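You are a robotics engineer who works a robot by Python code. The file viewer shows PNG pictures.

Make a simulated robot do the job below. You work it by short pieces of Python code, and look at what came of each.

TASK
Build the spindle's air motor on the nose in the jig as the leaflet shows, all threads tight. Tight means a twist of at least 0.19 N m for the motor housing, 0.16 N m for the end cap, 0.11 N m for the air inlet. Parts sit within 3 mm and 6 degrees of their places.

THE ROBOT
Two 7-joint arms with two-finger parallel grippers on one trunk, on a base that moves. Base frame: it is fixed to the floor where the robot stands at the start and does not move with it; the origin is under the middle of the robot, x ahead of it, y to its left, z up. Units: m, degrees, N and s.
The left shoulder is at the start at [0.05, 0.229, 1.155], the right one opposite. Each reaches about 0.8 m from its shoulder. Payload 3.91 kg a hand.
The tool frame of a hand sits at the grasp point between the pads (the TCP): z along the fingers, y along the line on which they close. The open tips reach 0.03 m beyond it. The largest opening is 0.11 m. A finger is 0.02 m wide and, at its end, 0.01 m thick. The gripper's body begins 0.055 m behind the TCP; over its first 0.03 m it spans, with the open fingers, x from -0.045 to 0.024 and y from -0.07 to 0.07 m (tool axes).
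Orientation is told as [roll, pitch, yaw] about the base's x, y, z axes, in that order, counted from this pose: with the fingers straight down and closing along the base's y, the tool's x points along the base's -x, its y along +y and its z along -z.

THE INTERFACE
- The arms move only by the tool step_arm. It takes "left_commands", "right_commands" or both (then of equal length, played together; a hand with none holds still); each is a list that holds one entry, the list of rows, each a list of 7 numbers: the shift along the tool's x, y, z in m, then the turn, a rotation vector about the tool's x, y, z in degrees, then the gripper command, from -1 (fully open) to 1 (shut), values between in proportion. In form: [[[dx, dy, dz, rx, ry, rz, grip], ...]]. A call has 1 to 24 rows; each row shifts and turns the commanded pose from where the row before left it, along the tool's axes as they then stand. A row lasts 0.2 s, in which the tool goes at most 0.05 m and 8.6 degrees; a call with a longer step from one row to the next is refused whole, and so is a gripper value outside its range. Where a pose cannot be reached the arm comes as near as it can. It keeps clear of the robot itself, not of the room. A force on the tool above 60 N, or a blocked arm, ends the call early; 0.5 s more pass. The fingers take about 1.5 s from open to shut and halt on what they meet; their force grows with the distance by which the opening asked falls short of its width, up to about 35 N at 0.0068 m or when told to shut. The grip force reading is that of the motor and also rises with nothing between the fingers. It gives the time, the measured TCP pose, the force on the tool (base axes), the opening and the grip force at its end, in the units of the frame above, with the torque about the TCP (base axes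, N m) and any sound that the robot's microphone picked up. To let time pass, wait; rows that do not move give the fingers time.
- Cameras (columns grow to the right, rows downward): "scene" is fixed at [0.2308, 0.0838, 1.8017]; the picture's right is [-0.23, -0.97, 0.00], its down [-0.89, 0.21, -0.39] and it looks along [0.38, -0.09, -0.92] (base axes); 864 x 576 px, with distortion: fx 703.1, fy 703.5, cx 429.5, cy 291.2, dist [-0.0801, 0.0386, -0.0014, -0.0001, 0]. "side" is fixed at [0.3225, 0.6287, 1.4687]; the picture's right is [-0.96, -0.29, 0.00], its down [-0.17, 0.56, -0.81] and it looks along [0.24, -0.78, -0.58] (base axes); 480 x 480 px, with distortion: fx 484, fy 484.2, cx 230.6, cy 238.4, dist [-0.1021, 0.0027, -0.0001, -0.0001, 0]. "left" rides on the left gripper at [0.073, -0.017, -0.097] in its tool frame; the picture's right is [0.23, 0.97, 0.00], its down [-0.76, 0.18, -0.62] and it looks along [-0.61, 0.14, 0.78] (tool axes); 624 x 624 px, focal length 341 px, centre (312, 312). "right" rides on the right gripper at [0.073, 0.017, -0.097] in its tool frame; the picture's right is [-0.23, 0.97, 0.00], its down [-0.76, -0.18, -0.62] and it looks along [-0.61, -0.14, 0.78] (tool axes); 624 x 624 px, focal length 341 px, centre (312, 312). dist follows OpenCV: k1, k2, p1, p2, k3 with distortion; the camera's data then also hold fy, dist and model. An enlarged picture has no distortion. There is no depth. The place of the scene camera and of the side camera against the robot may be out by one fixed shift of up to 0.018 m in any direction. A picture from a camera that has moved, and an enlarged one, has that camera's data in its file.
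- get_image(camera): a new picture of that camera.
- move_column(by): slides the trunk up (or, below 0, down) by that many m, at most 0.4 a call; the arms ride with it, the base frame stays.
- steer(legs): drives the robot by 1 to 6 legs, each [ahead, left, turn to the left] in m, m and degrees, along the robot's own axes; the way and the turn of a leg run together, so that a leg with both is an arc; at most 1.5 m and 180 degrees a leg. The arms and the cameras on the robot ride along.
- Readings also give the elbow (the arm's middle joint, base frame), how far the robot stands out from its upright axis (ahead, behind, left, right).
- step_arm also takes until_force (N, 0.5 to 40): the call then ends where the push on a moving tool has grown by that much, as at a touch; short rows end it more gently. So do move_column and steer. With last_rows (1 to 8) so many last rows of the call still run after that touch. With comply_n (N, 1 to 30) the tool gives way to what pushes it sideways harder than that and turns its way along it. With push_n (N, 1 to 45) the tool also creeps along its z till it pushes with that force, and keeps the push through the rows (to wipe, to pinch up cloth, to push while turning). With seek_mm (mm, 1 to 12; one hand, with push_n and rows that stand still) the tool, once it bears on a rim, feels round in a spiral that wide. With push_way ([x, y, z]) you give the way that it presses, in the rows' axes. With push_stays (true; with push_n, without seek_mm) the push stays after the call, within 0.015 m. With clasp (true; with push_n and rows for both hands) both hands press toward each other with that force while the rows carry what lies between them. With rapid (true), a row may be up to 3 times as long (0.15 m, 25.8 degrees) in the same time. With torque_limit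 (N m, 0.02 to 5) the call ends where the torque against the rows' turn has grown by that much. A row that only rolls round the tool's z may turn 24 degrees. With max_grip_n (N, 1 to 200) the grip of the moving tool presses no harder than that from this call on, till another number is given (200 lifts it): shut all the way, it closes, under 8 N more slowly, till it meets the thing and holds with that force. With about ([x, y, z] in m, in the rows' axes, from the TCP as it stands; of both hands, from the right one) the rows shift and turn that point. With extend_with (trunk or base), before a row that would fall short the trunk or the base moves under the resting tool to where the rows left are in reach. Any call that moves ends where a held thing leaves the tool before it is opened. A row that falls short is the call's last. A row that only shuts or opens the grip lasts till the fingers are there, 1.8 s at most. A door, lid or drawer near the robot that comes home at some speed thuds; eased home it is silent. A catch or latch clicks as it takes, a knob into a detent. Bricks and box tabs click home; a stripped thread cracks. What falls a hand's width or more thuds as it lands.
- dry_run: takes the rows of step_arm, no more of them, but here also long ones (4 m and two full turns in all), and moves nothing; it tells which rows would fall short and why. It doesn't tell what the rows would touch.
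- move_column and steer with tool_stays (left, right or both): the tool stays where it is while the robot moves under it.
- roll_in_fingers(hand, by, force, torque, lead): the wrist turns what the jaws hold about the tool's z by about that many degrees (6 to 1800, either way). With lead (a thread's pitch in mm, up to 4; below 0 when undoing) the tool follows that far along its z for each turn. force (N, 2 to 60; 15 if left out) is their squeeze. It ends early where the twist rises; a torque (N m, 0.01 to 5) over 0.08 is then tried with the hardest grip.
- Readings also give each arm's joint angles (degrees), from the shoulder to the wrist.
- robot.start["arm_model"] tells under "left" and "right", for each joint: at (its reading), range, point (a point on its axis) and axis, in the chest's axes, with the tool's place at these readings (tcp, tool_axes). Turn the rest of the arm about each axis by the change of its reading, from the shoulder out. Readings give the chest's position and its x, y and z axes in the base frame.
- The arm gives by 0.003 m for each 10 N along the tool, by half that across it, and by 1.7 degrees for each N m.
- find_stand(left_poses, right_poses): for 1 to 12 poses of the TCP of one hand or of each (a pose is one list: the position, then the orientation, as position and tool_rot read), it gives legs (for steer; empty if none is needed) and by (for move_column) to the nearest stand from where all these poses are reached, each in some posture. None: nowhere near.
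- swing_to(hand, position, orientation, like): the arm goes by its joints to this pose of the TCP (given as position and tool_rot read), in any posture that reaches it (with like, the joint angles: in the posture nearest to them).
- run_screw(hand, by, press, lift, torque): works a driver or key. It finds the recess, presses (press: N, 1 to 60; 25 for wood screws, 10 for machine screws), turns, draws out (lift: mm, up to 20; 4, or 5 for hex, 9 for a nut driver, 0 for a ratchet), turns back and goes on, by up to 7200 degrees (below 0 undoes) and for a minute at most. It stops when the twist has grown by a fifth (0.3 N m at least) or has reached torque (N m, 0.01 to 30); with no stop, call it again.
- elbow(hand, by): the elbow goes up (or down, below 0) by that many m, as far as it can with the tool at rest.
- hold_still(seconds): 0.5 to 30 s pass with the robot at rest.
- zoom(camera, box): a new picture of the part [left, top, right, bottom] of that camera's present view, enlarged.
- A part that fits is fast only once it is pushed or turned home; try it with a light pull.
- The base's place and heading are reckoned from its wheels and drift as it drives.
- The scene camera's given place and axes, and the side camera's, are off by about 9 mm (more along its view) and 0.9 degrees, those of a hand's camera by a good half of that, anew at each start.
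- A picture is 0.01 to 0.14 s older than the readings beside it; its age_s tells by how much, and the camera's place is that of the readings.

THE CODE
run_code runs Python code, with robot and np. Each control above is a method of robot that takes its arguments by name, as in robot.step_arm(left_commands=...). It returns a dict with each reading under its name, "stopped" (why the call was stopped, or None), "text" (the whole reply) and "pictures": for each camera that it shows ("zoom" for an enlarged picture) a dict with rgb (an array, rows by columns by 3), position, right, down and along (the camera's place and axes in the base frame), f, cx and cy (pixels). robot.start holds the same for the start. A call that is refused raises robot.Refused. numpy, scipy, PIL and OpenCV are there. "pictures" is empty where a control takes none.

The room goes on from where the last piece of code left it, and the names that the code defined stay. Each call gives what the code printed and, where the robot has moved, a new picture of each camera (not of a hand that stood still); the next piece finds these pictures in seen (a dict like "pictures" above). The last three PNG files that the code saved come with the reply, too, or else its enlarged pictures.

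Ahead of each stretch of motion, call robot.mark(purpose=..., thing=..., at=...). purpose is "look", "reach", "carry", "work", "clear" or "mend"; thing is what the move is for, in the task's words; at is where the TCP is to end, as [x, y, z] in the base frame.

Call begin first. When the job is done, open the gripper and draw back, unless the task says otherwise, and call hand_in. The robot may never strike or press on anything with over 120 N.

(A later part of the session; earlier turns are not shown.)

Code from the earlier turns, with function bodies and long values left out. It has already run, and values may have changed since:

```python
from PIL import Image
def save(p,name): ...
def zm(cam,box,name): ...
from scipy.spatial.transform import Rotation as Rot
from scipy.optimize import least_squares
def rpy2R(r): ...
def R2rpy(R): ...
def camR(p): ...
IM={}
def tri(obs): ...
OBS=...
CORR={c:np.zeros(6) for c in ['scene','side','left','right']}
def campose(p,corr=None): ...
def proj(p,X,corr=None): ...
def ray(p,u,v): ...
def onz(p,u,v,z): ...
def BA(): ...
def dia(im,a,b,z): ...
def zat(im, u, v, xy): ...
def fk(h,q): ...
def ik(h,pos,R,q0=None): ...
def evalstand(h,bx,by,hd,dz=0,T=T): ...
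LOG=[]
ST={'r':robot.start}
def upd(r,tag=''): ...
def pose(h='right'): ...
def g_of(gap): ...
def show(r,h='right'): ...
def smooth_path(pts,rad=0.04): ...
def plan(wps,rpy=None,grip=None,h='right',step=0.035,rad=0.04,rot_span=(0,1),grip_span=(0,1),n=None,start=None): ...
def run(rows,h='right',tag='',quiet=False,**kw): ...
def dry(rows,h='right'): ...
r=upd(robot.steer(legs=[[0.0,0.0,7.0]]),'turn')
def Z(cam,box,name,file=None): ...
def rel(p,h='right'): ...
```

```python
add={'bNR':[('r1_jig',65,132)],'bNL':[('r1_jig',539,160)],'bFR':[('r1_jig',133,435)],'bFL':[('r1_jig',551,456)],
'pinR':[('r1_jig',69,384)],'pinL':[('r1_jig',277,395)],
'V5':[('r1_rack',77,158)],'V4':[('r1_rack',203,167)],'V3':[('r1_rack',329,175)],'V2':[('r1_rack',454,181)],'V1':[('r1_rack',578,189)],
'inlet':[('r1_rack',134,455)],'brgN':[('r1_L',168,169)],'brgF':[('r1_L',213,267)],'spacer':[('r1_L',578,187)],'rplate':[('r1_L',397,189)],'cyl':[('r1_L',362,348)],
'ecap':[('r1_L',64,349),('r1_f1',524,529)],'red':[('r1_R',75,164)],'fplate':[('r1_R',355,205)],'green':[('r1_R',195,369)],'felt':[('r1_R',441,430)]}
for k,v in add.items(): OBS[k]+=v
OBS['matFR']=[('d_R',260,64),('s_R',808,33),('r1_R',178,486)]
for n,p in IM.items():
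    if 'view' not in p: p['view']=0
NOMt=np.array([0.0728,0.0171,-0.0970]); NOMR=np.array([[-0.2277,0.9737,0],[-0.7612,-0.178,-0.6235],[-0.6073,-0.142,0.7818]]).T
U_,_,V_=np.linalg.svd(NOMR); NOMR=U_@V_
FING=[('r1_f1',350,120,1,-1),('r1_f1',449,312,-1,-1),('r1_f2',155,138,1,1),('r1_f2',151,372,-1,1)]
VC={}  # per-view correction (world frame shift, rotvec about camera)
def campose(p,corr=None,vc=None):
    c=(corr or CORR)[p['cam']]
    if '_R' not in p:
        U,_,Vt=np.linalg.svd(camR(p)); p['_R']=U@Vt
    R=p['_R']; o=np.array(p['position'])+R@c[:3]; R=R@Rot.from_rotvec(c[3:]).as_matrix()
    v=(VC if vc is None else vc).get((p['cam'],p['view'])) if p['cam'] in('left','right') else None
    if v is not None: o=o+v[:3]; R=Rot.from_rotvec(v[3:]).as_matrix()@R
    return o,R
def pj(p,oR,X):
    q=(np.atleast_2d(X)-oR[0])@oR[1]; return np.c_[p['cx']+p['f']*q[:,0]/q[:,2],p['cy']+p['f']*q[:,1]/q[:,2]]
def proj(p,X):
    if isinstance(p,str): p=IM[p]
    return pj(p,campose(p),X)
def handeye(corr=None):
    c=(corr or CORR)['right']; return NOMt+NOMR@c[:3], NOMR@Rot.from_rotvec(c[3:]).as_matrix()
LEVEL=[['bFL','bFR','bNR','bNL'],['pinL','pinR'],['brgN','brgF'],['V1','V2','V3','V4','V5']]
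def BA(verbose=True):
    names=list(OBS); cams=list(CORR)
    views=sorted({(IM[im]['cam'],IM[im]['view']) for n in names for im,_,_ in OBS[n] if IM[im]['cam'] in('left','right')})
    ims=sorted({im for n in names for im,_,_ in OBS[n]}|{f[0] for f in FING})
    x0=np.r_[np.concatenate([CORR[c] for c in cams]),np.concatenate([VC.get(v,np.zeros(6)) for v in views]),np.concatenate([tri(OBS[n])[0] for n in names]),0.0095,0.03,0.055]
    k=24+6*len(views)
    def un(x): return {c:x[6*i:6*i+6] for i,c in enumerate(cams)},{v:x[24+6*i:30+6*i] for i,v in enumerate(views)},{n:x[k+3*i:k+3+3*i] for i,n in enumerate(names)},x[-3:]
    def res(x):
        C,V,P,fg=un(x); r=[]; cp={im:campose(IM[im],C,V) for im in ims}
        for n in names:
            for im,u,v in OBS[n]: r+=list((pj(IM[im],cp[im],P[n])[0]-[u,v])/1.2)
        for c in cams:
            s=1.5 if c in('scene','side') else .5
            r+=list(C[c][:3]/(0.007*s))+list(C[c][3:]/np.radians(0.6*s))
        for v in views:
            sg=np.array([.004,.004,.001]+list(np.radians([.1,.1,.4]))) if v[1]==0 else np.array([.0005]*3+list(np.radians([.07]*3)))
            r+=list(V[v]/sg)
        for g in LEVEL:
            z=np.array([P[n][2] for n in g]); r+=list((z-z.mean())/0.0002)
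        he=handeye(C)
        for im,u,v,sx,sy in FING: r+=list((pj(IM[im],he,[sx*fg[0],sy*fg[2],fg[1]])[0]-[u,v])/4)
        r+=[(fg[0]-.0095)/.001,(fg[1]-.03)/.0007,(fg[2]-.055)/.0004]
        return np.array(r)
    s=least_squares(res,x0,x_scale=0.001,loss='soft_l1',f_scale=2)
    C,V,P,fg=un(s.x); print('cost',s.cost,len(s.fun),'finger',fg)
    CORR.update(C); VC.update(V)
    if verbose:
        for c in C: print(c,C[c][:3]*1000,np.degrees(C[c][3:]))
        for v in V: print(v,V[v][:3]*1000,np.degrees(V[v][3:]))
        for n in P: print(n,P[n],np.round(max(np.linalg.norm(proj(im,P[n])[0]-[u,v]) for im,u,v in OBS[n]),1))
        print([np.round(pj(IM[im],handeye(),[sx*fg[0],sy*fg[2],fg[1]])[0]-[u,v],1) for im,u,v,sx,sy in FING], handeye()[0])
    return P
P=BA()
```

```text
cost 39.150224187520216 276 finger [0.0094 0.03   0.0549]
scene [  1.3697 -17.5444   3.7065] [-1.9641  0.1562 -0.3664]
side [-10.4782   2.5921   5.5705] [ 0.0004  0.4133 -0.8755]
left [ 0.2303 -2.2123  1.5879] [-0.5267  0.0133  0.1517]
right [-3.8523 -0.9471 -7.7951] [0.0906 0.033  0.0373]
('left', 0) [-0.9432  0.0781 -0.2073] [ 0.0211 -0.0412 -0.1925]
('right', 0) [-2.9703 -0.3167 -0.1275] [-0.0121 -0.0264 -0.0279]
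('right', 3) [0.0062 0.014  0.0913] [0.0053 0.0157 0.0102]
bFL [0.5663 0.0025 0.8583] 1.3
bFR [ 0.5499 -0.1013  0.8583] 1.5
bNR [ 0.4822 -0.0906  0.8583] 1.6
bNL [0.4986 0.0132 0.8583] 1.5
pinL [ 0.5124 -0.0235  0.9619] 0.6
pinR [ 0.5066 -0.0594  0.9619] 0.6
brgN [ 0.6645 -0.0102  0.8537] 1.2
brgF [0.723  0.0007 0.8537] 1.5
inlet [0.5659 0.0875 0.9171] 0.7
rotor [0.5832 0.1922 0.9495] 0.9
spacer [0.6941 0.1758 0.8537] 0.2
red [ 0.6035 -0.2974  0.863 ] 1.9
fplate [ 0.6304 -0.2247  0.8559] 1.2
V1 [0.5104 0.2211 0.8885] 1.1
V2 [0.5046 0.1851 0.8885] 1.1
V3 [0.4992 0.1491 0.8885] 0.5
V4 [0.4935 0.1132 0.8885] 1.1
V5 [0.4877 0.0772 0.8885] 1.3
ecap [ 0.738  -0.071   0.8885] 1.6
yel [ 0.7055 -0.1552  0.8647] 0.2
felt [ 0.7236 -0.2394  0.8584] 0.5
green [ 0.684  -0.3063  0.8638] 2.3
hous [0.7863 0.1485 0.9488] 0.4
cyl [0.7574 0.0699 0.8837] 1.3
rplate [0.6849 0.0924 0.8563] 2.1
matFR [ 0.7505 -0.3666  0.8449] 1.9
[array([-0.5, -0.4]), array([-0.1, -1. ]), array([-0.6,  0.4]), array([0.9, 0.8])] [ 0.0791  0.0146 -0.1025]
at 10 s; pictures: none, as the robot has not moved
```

```python
YAW=-9.2
def u_of(yaw): return np.array([np.cos(np.radians(yaw)),np.sin(np.radians(yaw)),0.])
def curcam(cam='right'):
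    p=dict(robot.get_image(camera=cam)['pictures'][cam]); p['cam']=cam; p['view']=len(LOG); return p
def ZX(cam,X,size,name,file=None,full=None):
    "enlarge round world point X, size = width in metres"
    p=full or curcam(cam); o,R=campose(p); q=(np.array(X)-o)@R; xn=q[:2]/q[2]
    if 'dist' in p:
        k=p['dist']; r2=xn@xn; xn=xn*(1+k[0]*r2+k[1]*r2*r2)
    u,v=p['cx']+p['f']*xn[0],p['cy']+p['f']*xn[1]; H,W=p['rgb'].shape[:2]
    hh=max(p['f']*size/q[2]/2,H/12.); hw=hh*W/H
    u=np.clip(u,hw,W-hw); v=np.clip(v,hh,H-hh)
    return Z(cam,[u-hw,v-hh,u+hw,v+hh],name,file)
tgt=P['brgN']+0.0015*u_of(YAW); tgt[2]=0.935
robot.mark(purpose='reach',thing='first bearing',at=[*map(float,tgt[:2]),0.879])
r=run(plan([tgt+[-0.01,0.005,0.05],tgt],rpy=[0,0,YAW],grip=g_of(0.046)),tag='pre brgN'); print(tgt)
ZX('right',P['brgN'],0.05,'r2_brg','a.png'); ZX('right',P['brgF'],0.05,'r2_brgF'); ZX('right',[0.524,-0.044,0.9],0.14,'r2_jig','b.png'); print(rel(IM['r2_brg']))
```

```text
t 12.6 pos [0.6665, -0.0097, 0.9352] rot [-0.1, 0.2, -9.1] F [-0.5, 0.5, 0.3] T [-0.02, 0.0, 0.04] gap 0.0462 gf 0.1 q [83.4, 49.9, -86.4, 100.7, -94.3, 89.5, -113.1] chest [0.1724, 0.1632, 1.1547] stopped None
   >> right joints allow a turn about the tool's z of: [280.0, -60.0]
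   >> stops so far: 1
[ 0.666  -0.0104  0.935 ]
(array([ 0.0714,  0.0176, -0.0967]), array([[-0.225 ,  0.9744,  0.0002],
       [-0.762 , -0.1758, -0.6233],
       [-0.6071, -0.1403,  0.782 ]]))
at 13 s; pictures: scene, right, side, a.png, b.png
```

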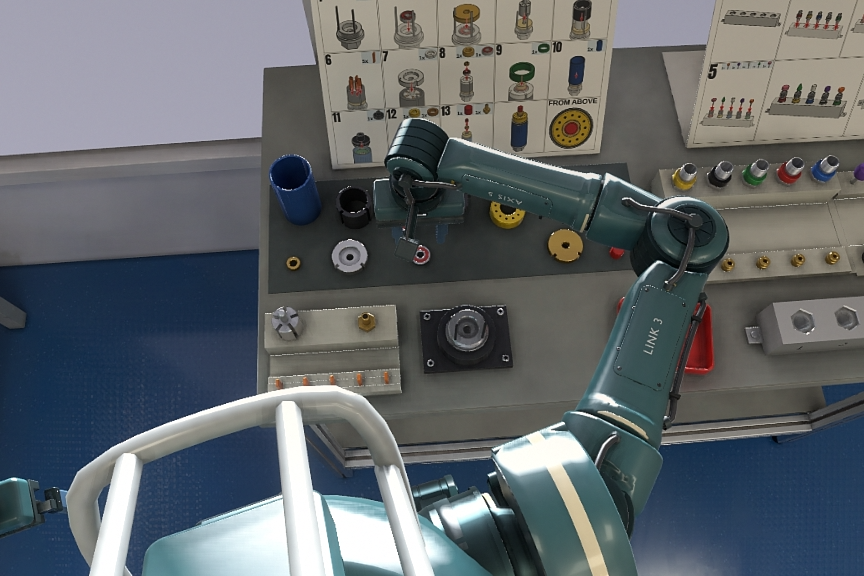

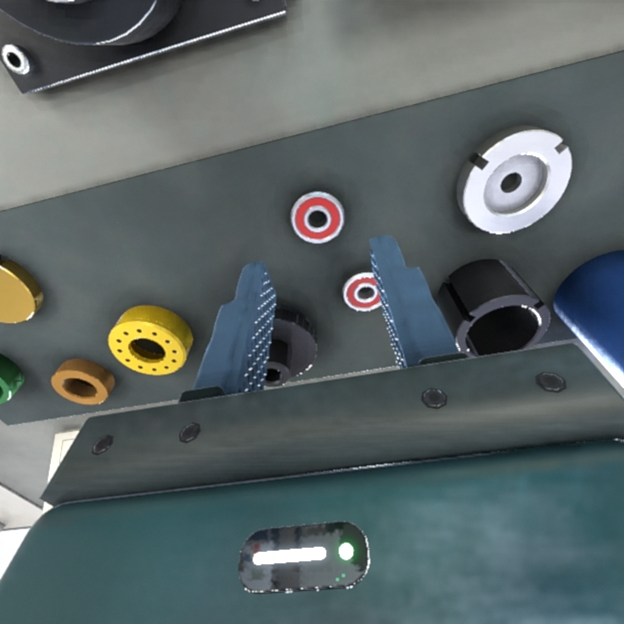

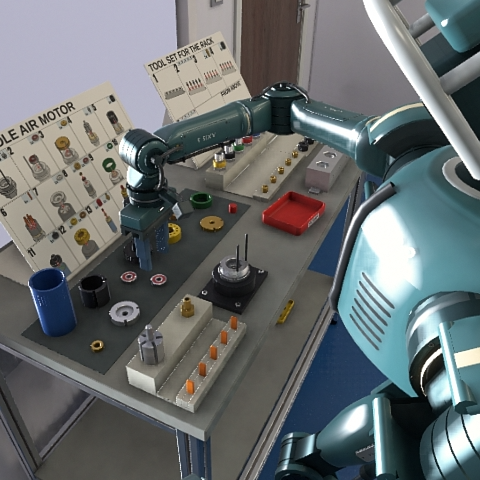

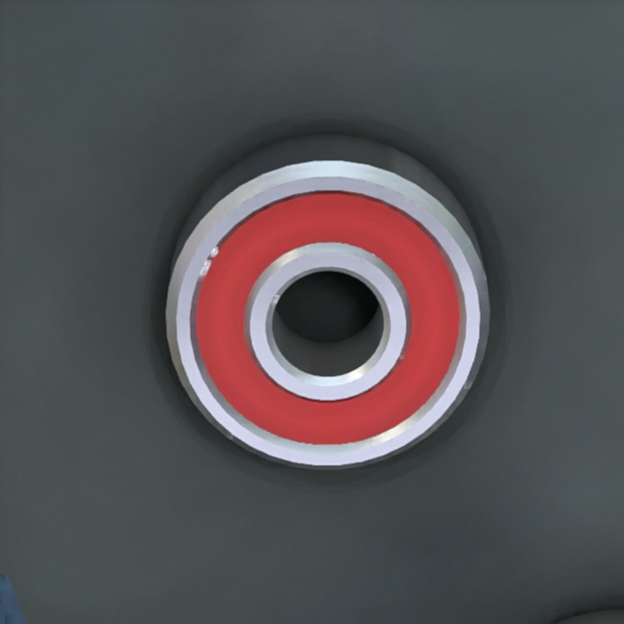

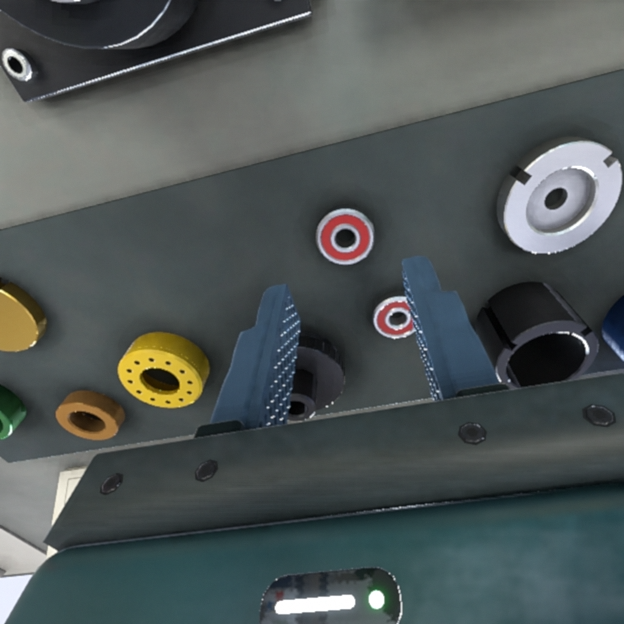

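```python
from scipy.ndimage import map_coordinates, gaussian_filter
from PIL import ImageDraw
def circ(c,r,a,R=None):
    a=np.radians(np.asarray(a,float)); v=np.c_[r*np.cos(a),r*np.sin(a),0*a]
    return np.array(c)+(v if R is None else v@R.T)
def edges(im,c,r,angs,sr=6,sig=1.0,pol=0,chan=None,thr=3,oR=None):
    p=IM[im]; oR=oR or campose(p); key='_g%g'%sig
    if key not in p: p[key]=gaussian_filter(p['rgb'].astype(float),(sig,sig,0))
    G=p[key]; angs=np.asarray(angs,float); uv=pj(p,oR,circ(c,r,angs)); t=pj(p,oR,circ(c,r,angs+.1))-uv; t/=np.linalg.norm(t,axis=1)[:,None]
    n=np.c_[t[:,1],-t[:,0]]; n*=np.sign(np.sum(n*(pj(p,oR,circ(c,r*1.01,angs))-uv),1))[:,None]
    s=np.arange(-sr,sr+.01,.25); out=[]; H,W=G.shape[:2]
    for a,x,nn in zip(angs,uv,n):
        pts=x+s[:,None]*nn
        if pts.min()<1 or pts[:,0].max()>W-2 or pts[:,1].max()>H-2: continue
        pr=np.stack([map_coordinates(G[...,k],[pts[:,1]-PIXO,pts[:,0]-PIXO],order=1) for k in range(3)],1); d=(pr[4:]-pr[:-4])
        g=np.linalg.norm(d,axis=1)/1.73 if chan is None and pol==0 else (d@np.array(chan if chan is not None else [1/3]*3))*(pol or 1)
        i=int(np.argmax(g))
        if g[i]<thr or i==0 or i==len(g)-1: continue
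        lo,hi=max(i-4,0),min(i+5,len(g)); w=np.clip(g[lo:hi]-.6*g[i],0,None); out.append(x+nn*(w@s[2:-2][lo:hi])/w.sum())
    return np.array(out).reshape(-1,2)
PIXO=0.0
def backz(p,oR,uv,z):
    d=np.c_[(uv[:,0]-p['cx'])/p['f'],(uv[:,1]-p['cy'])/p['f'],np.ones(len(uv))]@oR[1].T
    return oR[0]+d*((z-oR[0][2])/d[:,2])[:,None]
def fitc(im,c,r,angs=None,fix_r=False,free_z=False,srs=(10,4,3),oR=None,**kw):
    "fit a level circle in one picture: x,y and r (z fixed), or x,y,z (r fixed)"
    p=IM[im]; oR=oR or campose(p); c=np.array(c,float); angs=np.arange(0,360,3) if angs is None else angs
    for sr in srs:
        E=edges(im,c,r,angs,sr,oR=oR,**kw)
        def res(x):
            z=x[2] if free_z else c[2]; rr=r if (fix_r or free_z) else x[2]
            return (np.linalg.norm(backz(p,oR,E,z)[:,:2]-x[:2],axis=1)-rr)*1000
        s=least_squares(res,[c[0],c[1],c[2] if free_z else r],x_scale=.001,loss='cauchy',f_scale=.08)
        c[:2]=s.x[:2]
        if free_z: c[2]=s.x[2]
        elif not fix_r: r=s.x[2]
    return c,r,round(float(np.median(abs(s.fun))),3),len(E)
def overlay(im,circles=(),pts=(),file='a.png',lines=(),scale=1.5,oR=None):
    p=IM[im]; oR=oR or campose(p); I=Image.fromarray(p['rgb']); I=I.resize((int(I.width*scale),int(I.height*scale)),Image.BICUBIC); d=ImageDraw.Draw(I)
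    f=lambda X:(pj(p,oR,X)+.5-PIXO)*scale-.5
    for c in circles:
        for u,v in f(circ(c[0],c[1],np.arange(0,360,2.5))): d.ellipse([u-.8,v-.8,u+.8,v+.8],fill=c[2] if len(c)>2 else (0,255,0))
    for X in pts:
        u,v=f(X)[0]; d.line([u-6,v,u+6,v],fill=(255,0,255)); d.line([u,v-6,u,v+6],fill=(255,0,255))
    for L in lines: d.line([tuple(x) for x in f(np.array(L))],fill=(0,255,255))
    I.save(file)
RED=[1,-.5,-.5]
c,rr,e,n=fitc('r2_brg',P['brgN'],0.012,chan=RED,pol=-1,srs=(25,6,3)); print(P['brgN'],c,rr,e,n)
print(fitc('r2_brg',c,0.0075,chan=RED,pol=1))
print(fitc('r2_brg',c-[0,0,.0008],0.015,pol=-1,srs=(6,3)))
Z('right',[0,0,140,140],'r2_bolt','a.png'); Z('right',[30,280,200,450],'r2_R','b.png'); Z('right',[225,200,415,390],'r2_f','c.png'); Z('right',[440,110,590,260],'r2_rpl'); Z('right',[425,240,565,380],'r2_cyl')
```

```text
[ 0.6645 -0.0102  0.8537] [ 0.6661 -0.0093  0.8537] 0.012396719307096076 0.016 115
(array([ 0.6661, -0.0093,  0.8537]), np.float64(0.007895537082892694), 0.022, 120)
(array([ 0.6661, -0.0093,  0.8529]), np.float64(0.015074399335158445), 0.049, 89)
at 13 s; pictures: a.png, b.png, c.png
```

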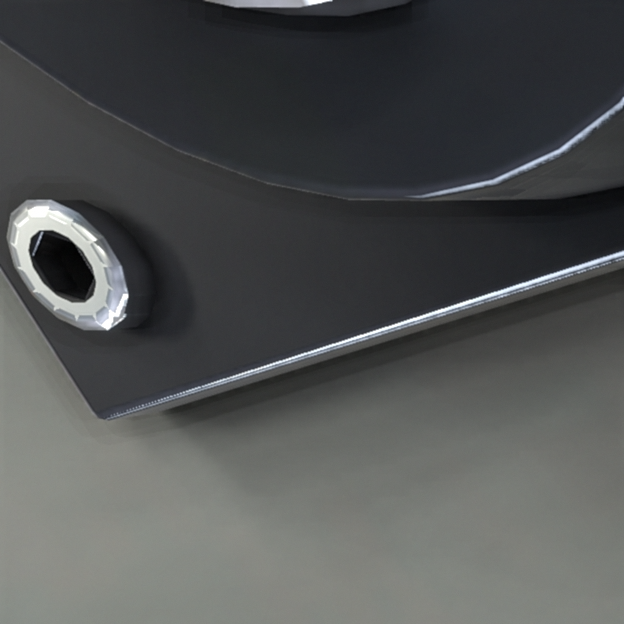

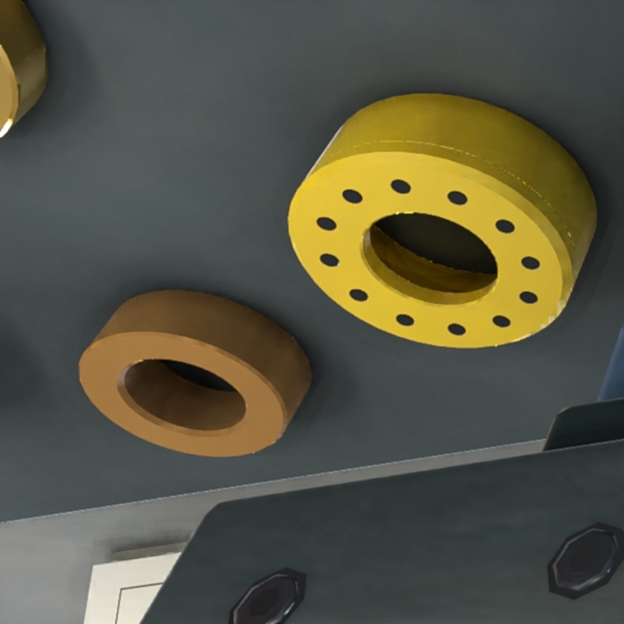

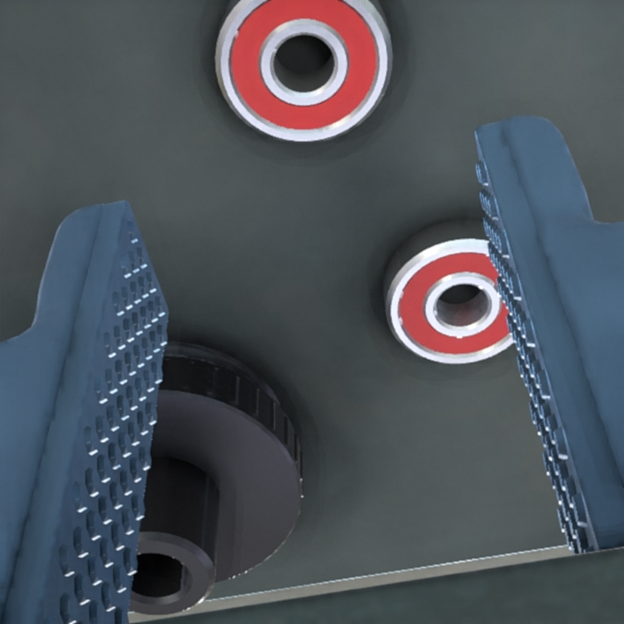

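```python
PIXO=0.5
def setobs(name,im,c):
    u,v=proj(im,c)[0]; OBS[name]=[o for o in OBS.get(name,[]) if o[0]!=im]+[(im,float(u),float(v))]
for n,ims in {'brgN':['s_L','d_L','d_R','l0_b','r1_L','r2_brg'],'brgF':['s_L','d_L','d_R','l0_b','r1_L','r2_brgF']}.items():
    for im in ims:
        c,rr,e,k=fitc(im,P[n],0.0124,chan=RED,pol=-1,srs=(20 if im.startswith('r2') else 5,4,3),thr=6); print(n,im,c,round(rr*1000,2),e,k); setobs(n,im,c)
OBS['bFR'].append(('r2_bolt',62,265))
for n,r0,ims in [('yel',0.0255,['s_R','d_R','r2_R']),('felt',0.0205,['s_R','d_R','r1_R','r2_R'])]:
    for im in ims:
        c,rr,e,k=fitc(im,P[n],r0,pol=-1,srs=(10,4,3)); print(n,im,c,round(rr*1000,2),e,k)
OBS['yel'].append(('r2_R',429,259)); OBS['felt'].append(('r2_R',182,397))
FING+=[('r2_f',128,201,1,-1*23.1/54.95),('r2_f',168,313,-1,-23.1/54.95),('r2_f',475,130,1,23.1/54.95)]
P=BA()
overlay('r2_R',[(P['yel'],.0255),(P['yel'],.013),(P['felt'],.0205),(P['felt'],.013)],file='a.png')
overlay('r2_rpl',[(P['rplate'],.0255),(P['rplate'],.016)],file='b.png')
overlay('r1_jig',[((.524,-.0442,.9032),.0255),((.524,-.0442,.9032),.016)],file='c.png')
```

```text
brgN s_L [ 0.6643 -0.0101  0.8537] 12.34 0.034 120
brgN d_L [ 0.6643 -0.0097  0.8537] 12.2 0.078 120
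brgN d_R [ 0.6644 -0.0097  0.8537] 12.18 0.078 120
brgN l0_b [ 0.6657 -0.0102  0.8537] 12.24 0.084 120
brgN r1_L [ 0.6653 -0.0101  0.8537] 12.23 0.099 120
brgN r2_brg [ 0.6662 -0.0093  0.8537] 12.4 0.015 115
brgF s_L [0.7229 0.0006 0.8537] 12.32 0.05 120
brgF d_L [0.7227 0.0012 0.8537] 12.17 0.064 120
brgF d_R [0.7228 0.0012 0.8537] 12.14 0.091 120
brgF l0_b [0.7244 0.0006 0.8537] 12.16 0.092 120
brgF r1_L [0.724  0.0007 0.8537] 12.13 0.11 120
brgF r2_brgF [0.7253 0.0014 0.8537] 12.39 0.022 86
yel s_R [ 0.7048 -0.1552  0.8647] 26.17 0.043 118
yel d_R [ 0.7046 -0.1531  0.8647] 26.27 0.128 117
yel r2_R [ 0.7068 -0.1546  0.8647] 26.3 0.046 117
felt s_R [ 0.7235 -0.2396  0.8584] 21.08 0.051 120
felt d_R [ 0.7234 -0.239   0.8584] 21.19 0.088 120
felt r1_R [ 0.7245 -0.2393  0.8584] 21.24 0.057 120
felt r2_R [ 0.7259 -0.2405  0.8584] 21.46 0.085 119
cost 43.65841539550014 298 finger [0.0094 0.03   0.0549]
scene [  2.1287 -14.5871   6.0082] [-1.7405  0.0655 -0.3904]
side [-8.7608  1.726   7.384 ] [ 0.006   0.2547 -0.788 ]
left [-0.1947 -2.1722  2.3562] [-0.6276  0.0461  0.1472]
right [-4.0188 -1.3832 -7.7203] [-0.0658  0.1014  0.0182]
('left', 0) [-0.2328 -0.3297 -0.25  ] [ 0.0247 -0.0449 -0.1473]
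('right', 0) [-1.6301  0.6407 -0.2577] [-0.0075 -0.0317 -0.028 ]
('right', 3) [0.2121 0.1735 0.4022] [ 0.0052 -0.0088  0.0213]
('right', 4) [-0.2339 -0.1614 -0.2401] [-0.0028  0.0159 -0.0011]
bFL [0.5669 0.0032 0.8603] 1.2
bFR [ 0.5506 -0.1002  0.8603] 1.3
bNR [ 0.4832 -0.0895  0.8603] 1.5
bNL [0.4994 0.0138 0.8603] 1.5
pinL [ 0.5128 -0.0228  0.9634] 0.7
pinR [ 0.5071 -0.0585  0.9634] 0.8
brgN [ 0.665  -0.0091  0.856 ] 1.4
brgF [0.7234 0.0015 0.856 ] 1.2
inlet [0.5662 0.0878 0.9189] 0.9
rotor [0.5832 0.1921 0.9513] 0.8
spacer [0.6941 0.1759 0.8559] 0.3
red [ 0.6043 -0.2954  0.8649] 1.9
fplate [ 0.631  -0.223   0.8581] 1.3
V1 [0.5109 0.2208 0.8903] 1.1
V2 [0.5052 0.1849 0.8903] 1.2
V3 [0.4998 0.1491 0.8903] 0.6
V4 [0.4942 0.1133 0.8903] 1.3
V5 [0.4884 0.0775 0.8903] 1.3
ecap [ 0.7381 -0.0699  0.8905] 1.8
yel [ 0.7058 -0.1538  0.8667] 0.5
felt [ 0.7239 -0.2376  0.8608] 0.5
green [ 0.6846 -0.3043  0.8659] 2.4
hous [0.7857 0.1488 0.9511] 0.5
cyl [0.7572 0.0705 0.8861] 1.4
rplate [0.6851 0.0928 0.8584] 2.2
matFR [ 0.751  -0.3643  0.8471] 1.8
[array([-1.4, -0.5]), array([-0.9, -1.2]), array([0.1, 1.3]), array([1.1, 1.6]), array([ 2.3, -0.6]), array([ 2.8, -1.8]), array([-3.4, -0.8])] [ 0.0795  0.0145 -0.1022]
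at 13 s; pictures: a.png, b.png, c.png
```

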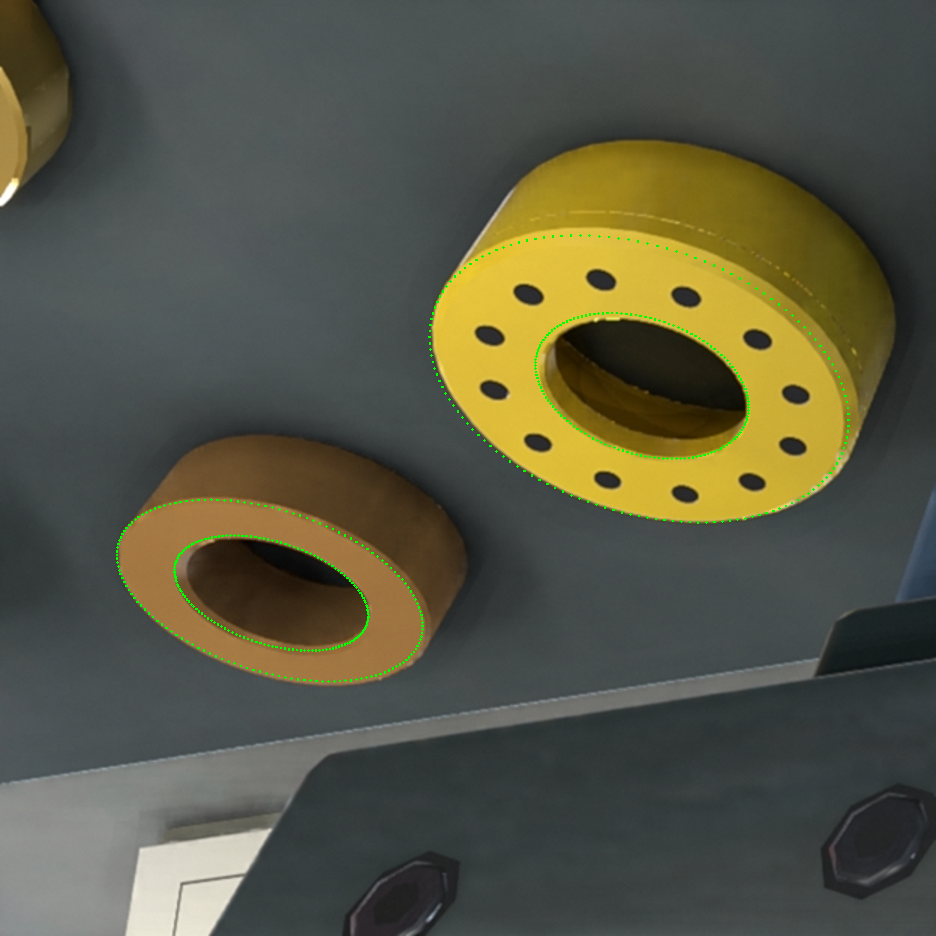

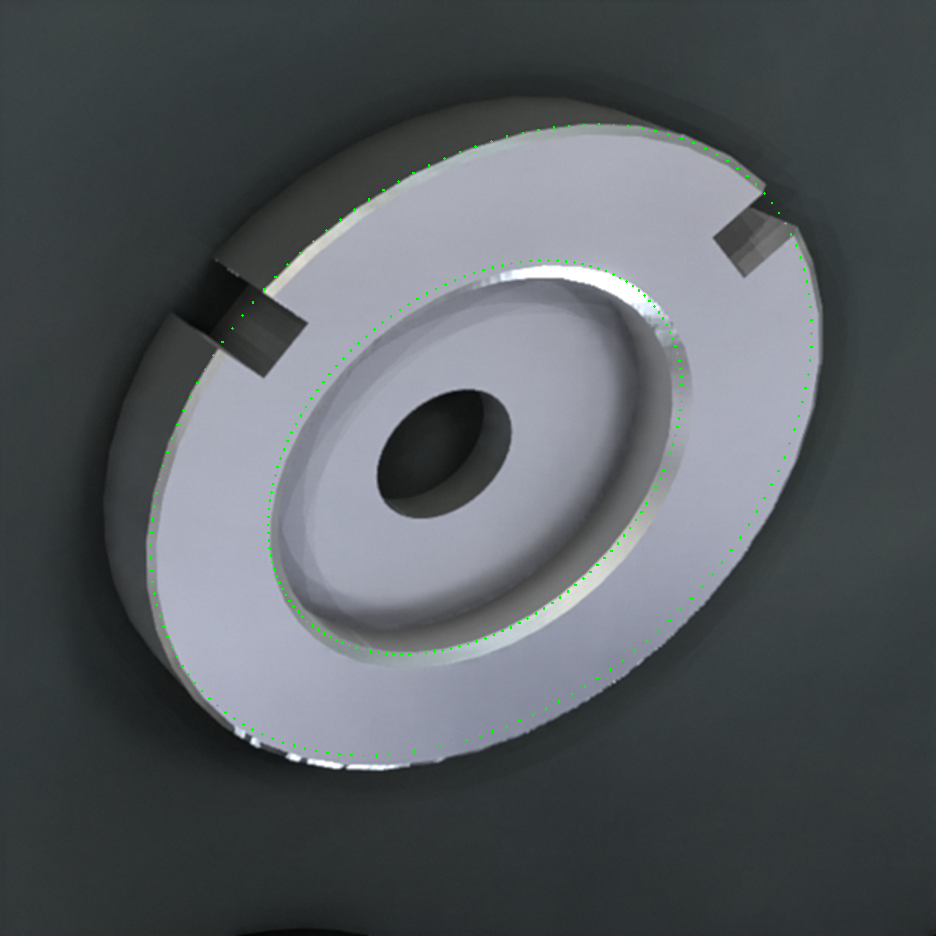

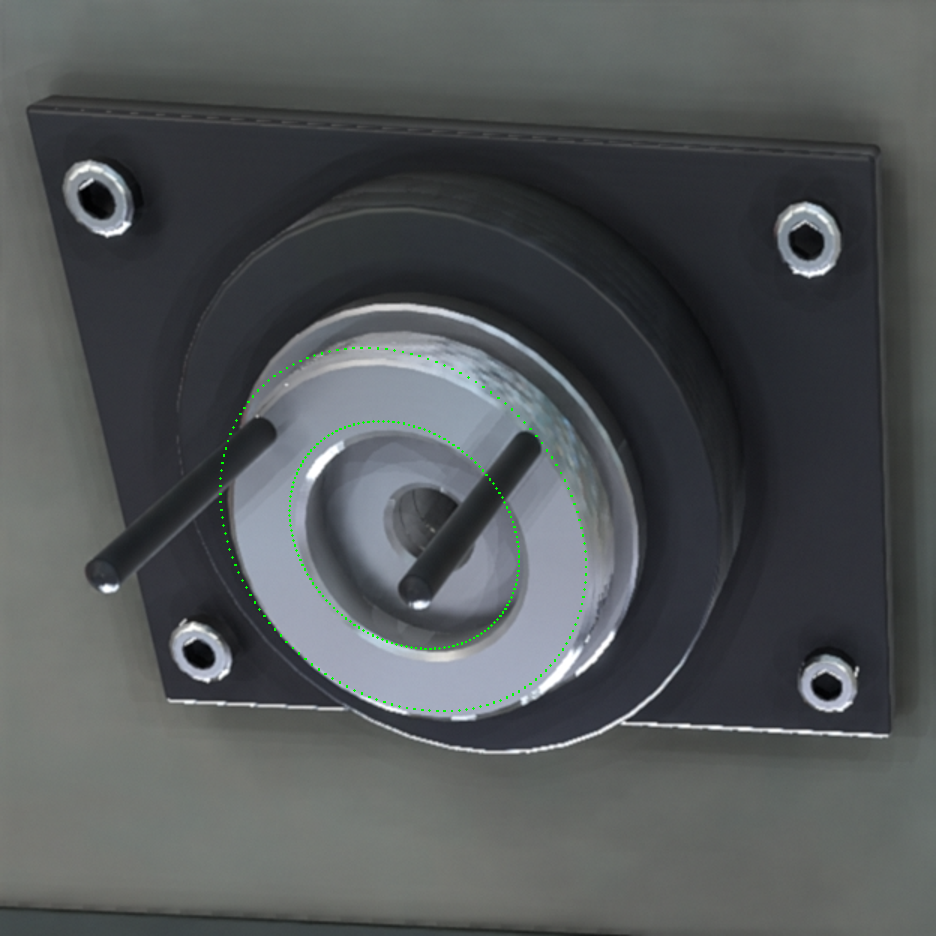

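```python
def toolpose(p=None):
    if p is None: p=curcam()
    if isinstance(p,str): p=IM[p]
    o,R=campose(p); t,Rh=handeye(); Rt=R@Rh.T; return o-Rt@t,Rt
def tp_show(p=None):
    t,R=toolpose(p); print('camtool',t,R2rpy(R).round(2)); return t,R
def grip_rows(g,n=1): return [[0,0,0,0,0,0,float(g)] for _ in range(n)]
st=tp_show('r2_brg')
tgt=P['brgN']+0.0015*u_of(YAW); tgt[2]=0.8805
rows=plan([tgt],rpy=[0,0,YAW],start=st,step=.02)
r=run(rows+grip_rows(1),tag='grip brgN',max_grip_n=20)
tp_show(); ZX('right',P['brgN'],0.06,'r3_brg','a.png'); print(rel(IM['r3_brg'])); ZX('side',P['brgN'],0.1,'d3','b.png')
```

```text
camtool [ 0.6677 -0.0094  0.9346] [-0.11  0.24 -8.94]
t 16.0 pos [0.666, -0.0102, 0.8912] rot [0.0, -0.5, -9.5] F [-0.3, -0.9, 15.5] T [-0.04, 0.11, 0.05] gap 0.0 gf 27.4 q [80.5, 49.4, -90.3, 99.7, -97.8, 83.5, -112.6] chest [0.1706, 0.1643, 1.1521] stopped None
   >> right joints allow a turn about the tool's z of: [300.0, -60.0]
   >> stops so far: 1
camtool [ 0.6676 -0.0104  0.8909] [-0.03 -0.43 -9.48]
(array([ 0.0711,  0.0172, -0.0967]), array([[-0.2273,  0.9738,  0.0007],
       [-0.762 , -0.1775, -0.6227],
       [-0.6063, -0.1422,  0.7824]]))
at 16 s; pictures: scene, right, side, a.png, b.png
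```

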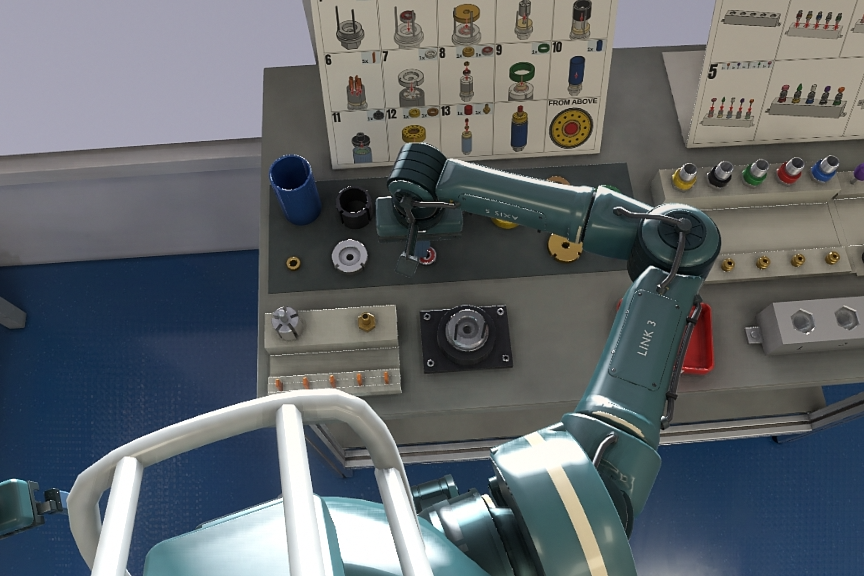

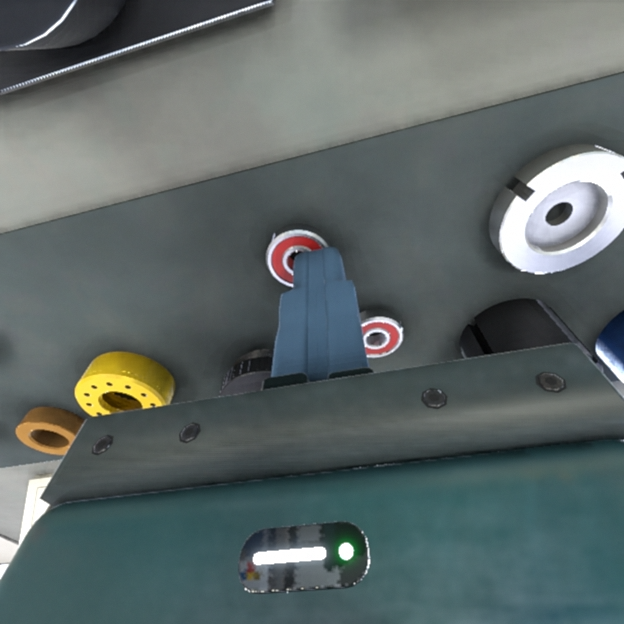

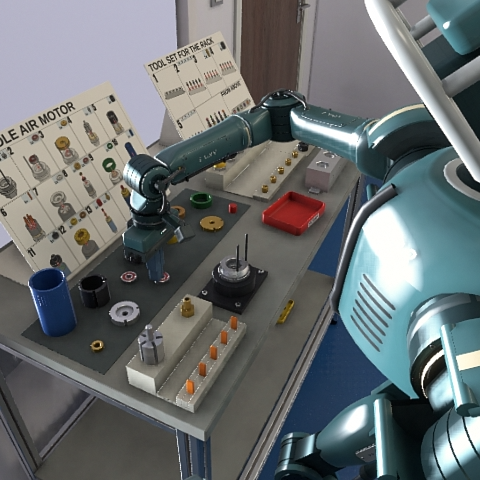

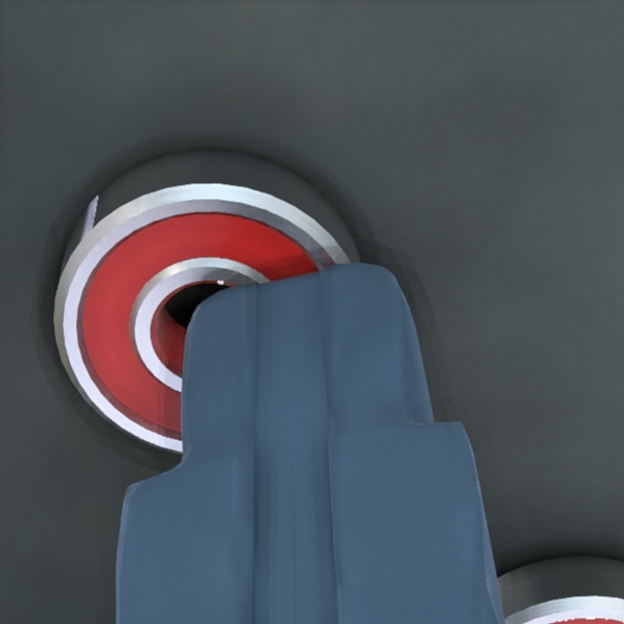

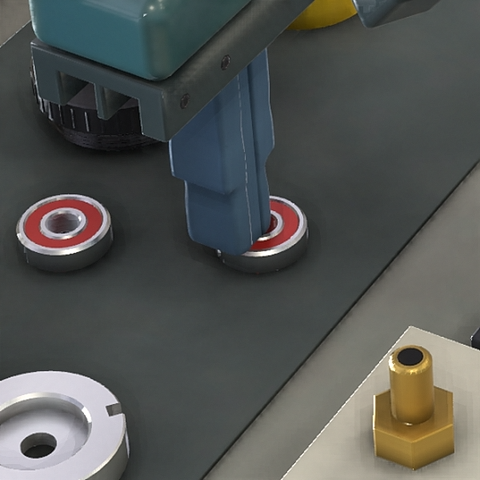

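```python
print(rows); print(LOG[-1][1]['text'])
ZX('right',P['brgF'],0.05,'r3_brgF'); ZX('right',P['yel'],0.08,'r3_yel','b.png'); ZX('right',P['rplate'],0.08,'r3_rpl','c.png')
print(fitc('r3_brgF',P['brgF'],0.0123,chan=RED,pol=-1,srs=(25,6,3),angs=np.arange(0,360,3),thr=8))
print(fitc('r3_brgF',P['brgF'],0.0123,chan=RED,pol=-1,srs=(25,6,3),angs=np.arange(0,360,3),thr=8,free_z=True))
c0=onz('r3_brg',215,325,.856); print(c0)
print(fitc('r3_brg',c0,0.0123,chan=RED,pol=-1,srs=(15,6,3),angs=np.arange(130,320,2),thr=8))
c,rr,_,_=fitc('r3_brg',c0,0.0123,chan=RED,pol=-1,srs=(15,6,3),angs=np.arange(130,320,2),thr=8,free_z=True); print(c)
t,R=toolpose('r3_brg')
box=[t+R@np.array(v) for v in [(.0094,-.01,.03),(.0094,.01,.03),(-.0094,.01,.03),(-.0094,-.01,.03),(.0094,-.01,.03)]]
overlay('r3_brg',[(c,.0123)],lines=[box],file='a.png'); overlay('d3',[(c,.0123),(P['brgF'],.0123)],lines=[box],file='b.png',scale=2)
```

```text
[[8.644627144730988e-05, -5.035226267234411e-06, 0.00511631424051736, -0.010428695370170004, -0.023017234232570693, 0.024348117997397545, 0.16363636363636358], [0.0002528550796196808, -1.715326081423749e-05, 0.014617937416464319, -0.029796272486200013, -0.06576352637877343, 0.06956605142113338, 0.16363636363636358], [0.00026960759459429854, -2.5072314679907447e-05, 0.014617626598093387, -0.029796272486200013, -0.0657635263787734, 0.06956605142113384, 0.16363636363636358], [0.00028635011219965847, -3.301153494951736e-05, 0.014617292433591014, -0.029796272486200013, -0.06576352637877345, 0.0695660514211345, 0.16363636363636358], [0.00010607890340923519, -1.43398140594792e-05, 0.005115927223393202, -0.010428695370170011, -0.02301723423257077, 0.024348117997397174, 0.16363636363636358]]
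time_s: 16.0
left_position: [0.3872, 0.5224, 0.9775]
left_tool_rot: [0.0, -0.1, 7.3]
left_ft_force: [0.3, -0.7, 0.5]
left_ft_torque: [0.0, 0.0, 0.02]
left_finger_gap: 0.1097
left_gripper_force: 0.0
left_joint angles: [107.1, 94.9, -102.2, 143.0, -87.0, 93.9, -131.5]
left_elbow: [0.1498, 0.7032, 1.1452]
right_position: [0.666, -0.0102, 0.8912]
right_tool_rot: [0.0, -0.5, -9.5]
right_ft_force: [-0.3, -0.9, 15.5]
right_ft_torque: [-0.04, 0.11, 0.05]
right_finger_gap: 0.0
right_gripper_force: 27.4
right_joint angles: [80.5, 49.4, -90.3, 99.7, -97.8, 83.5, -112.6]
right_elbow: [0.4898, -0.2517, 1.1158]
right joints allow a turn about the tool's z of: [300.0, -60.0]
trunk travel left (down, up): [-0.374, 0.129]
robot x, y, heading: [0.1742, 0.1622, 7.0]
stands out: [0.516, 0.295, 0.603, 0.513]
chest position: [0.1706, 0.1643, 1.1521]
chest axes: [[0.9921, 0.1255, 0.0012], [-0.1255, 0.9921, -0.0004], [-0.0013, 0.0003, 1.0]]
stops so far: 1
(array([0.7244, 0.0003, 0.856 ]), np.float64(0.012289276610725819), 0.019, 80)
(array([0.7245, 0.0002, 0.8559]), 0.0123, 0.019, 80)
[ 0.6628 -0.0183  0.856 ]
(array([ 0.6631, -0.0189,  0.856 ]), np.float64(0.012376336845397427), 0.022, 95)
[ 0.6627 -0.0187  0.8568]
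at 16 s; pictures: c.png, a.png, b.png
```

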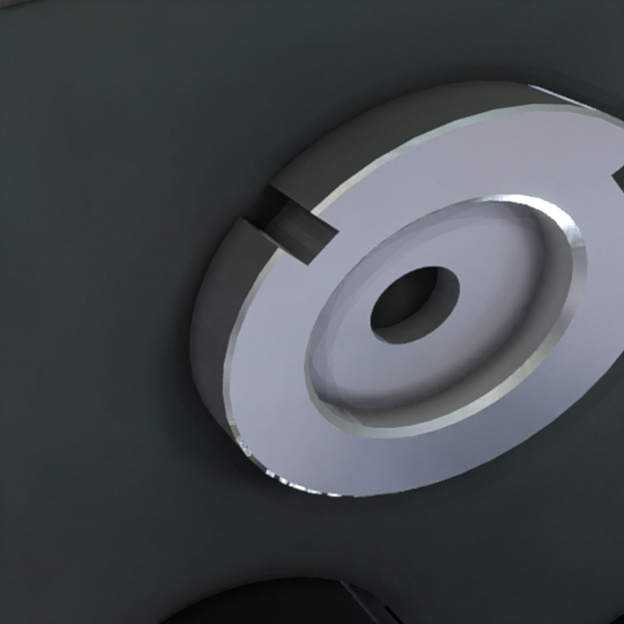

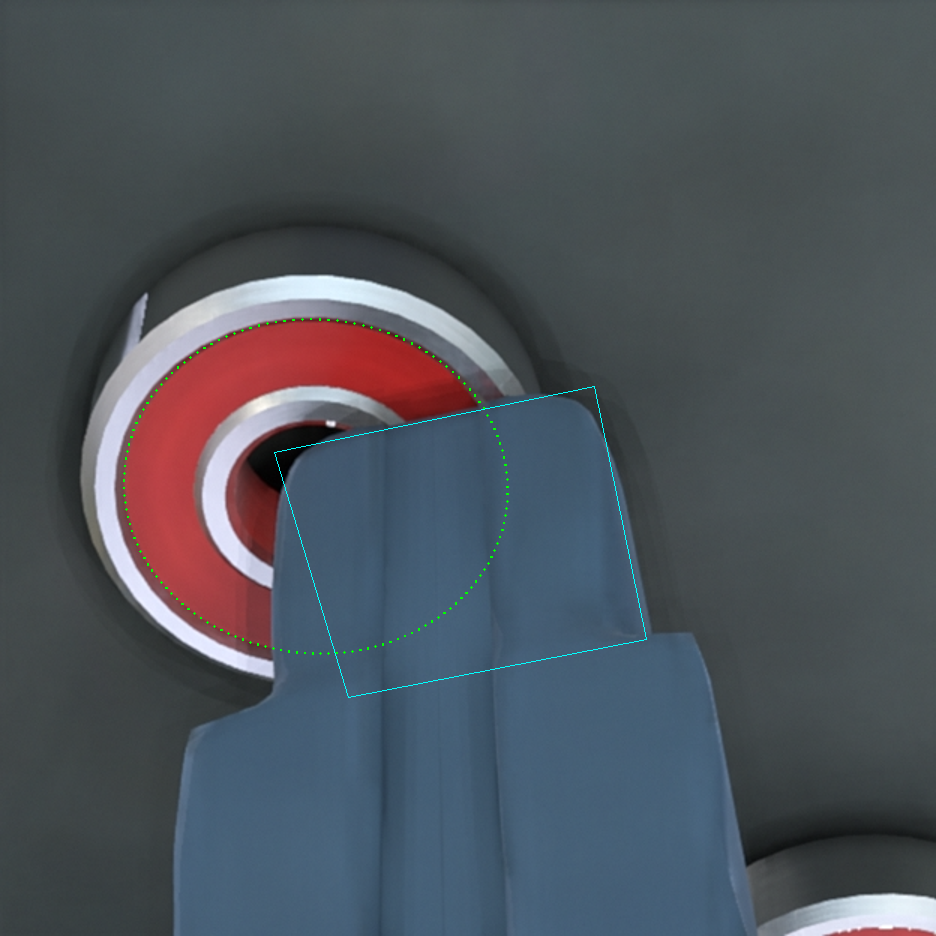

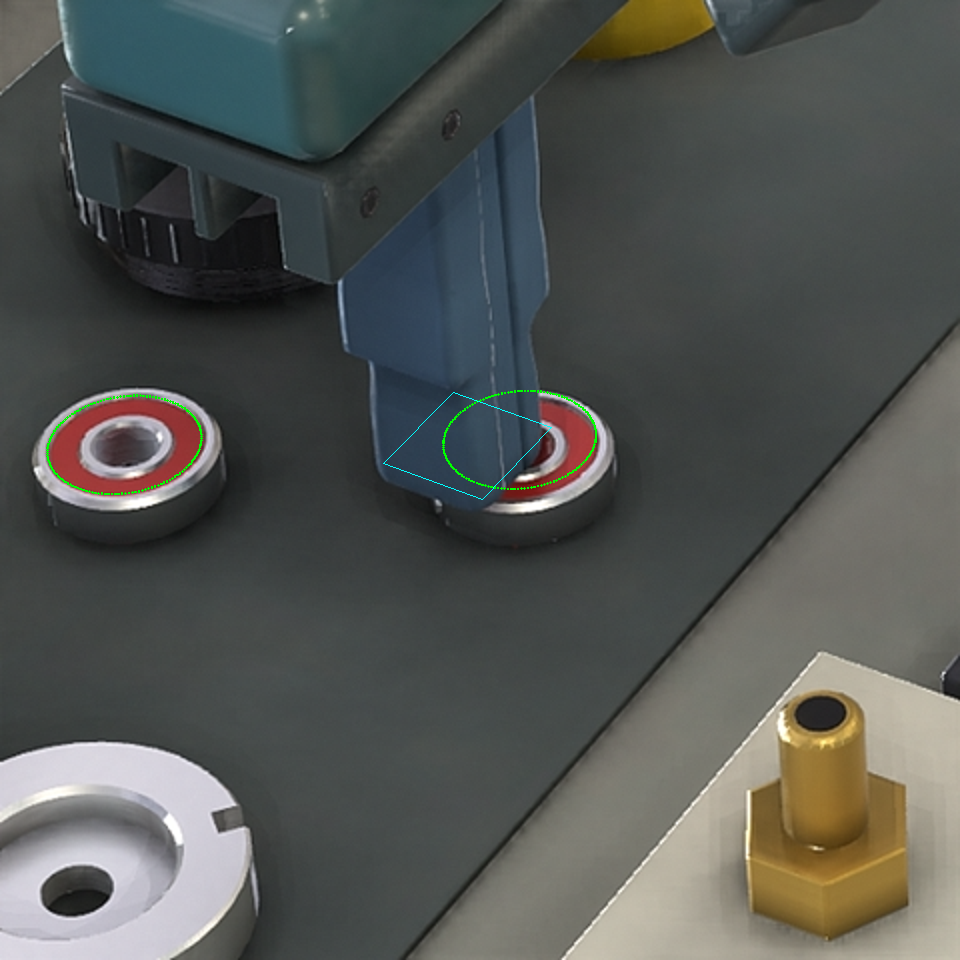

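```python
B=np.array([0.6621,-0.0178,0.856])
robot.mark(purpose='mend',thing='first bearing',at=[0.6636,-0.018,0.903])
g=g_of(0.046)
rows=[[0,0,-0.006,0,0,0,1],[0,0,-0.008,0,0,0,1],[0,0,-0.005,0,0,0,1],[0.001,-0.005,-0.003,0,0,0,g],[0.0005,-0.0042,0,0,0,0,g],[0,0,0,0,0,0,g]]
r=run(rows,tag='lift off'); tp_show()
ZX('right',B,0.06,'r4_brg','a.png'); ZX('right',P['brgF'],0.05,'r4_brgF'); ZX('side',B,0.1,'d4','b.png'); print(rel(IM['r4_brg']))
for im,c in (('r4_brg',B),('r4_brgF',P['brgF'])):
    print(fitc(im,c,0.0123,chan=RED,pol=-1,srs=(25,6,3),thr=8)); print(fitc(im,c,0.0123,chan=RED,pol=-1,srs=(25,6,3),thr=8,free_z=True))
```

```text
t 17.4 pos [0.6604, -0.0173, 0.9033] rot [0.2, -0.3, -9.5] F [-0.7, -0.1, 0.7] T [-0.01, 0.04, 0.01] gap 0.0462 gf 0.0 q [81.5, 51.6, -89.4, 101.8, -96.5, 84.9, -112.8] chest [0.1718, 0.1632, 1.1531] stopped None
   >> right joints allow a turn about the tool's z of: [280.0, -60.0]
   >> stops so far: 1
camtool [ 0.6632 -0.0176  0.9044] [ 0.19 -0.17 -9.47]
(array([ 0.0697,  0.0173, -0.0982]), array([[-0.2273,  0.9739,  0.0006],
       [-0.7626, -0.1776, -0.6218],
       [-0.6055, -0.1418,  0.7832]]))
(array([ 0.663 , -0.0175,  0.856 ]), np.float64(0.012312494507193177), 0.024, 120)
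(array([ 0.663 , -0.0174,  0.8562]), 0.0123, 0.024, 120)
(array([0.7244, 0.0018, 0.856 ]), np.float64(0.012264613120330406), 0.024, 55)
(array([0.7248, 0.0018, 0.8556]), 0.0123, 0.024, 55)
at 17 s; pictures: scene, right, side, a.png, b.png
```

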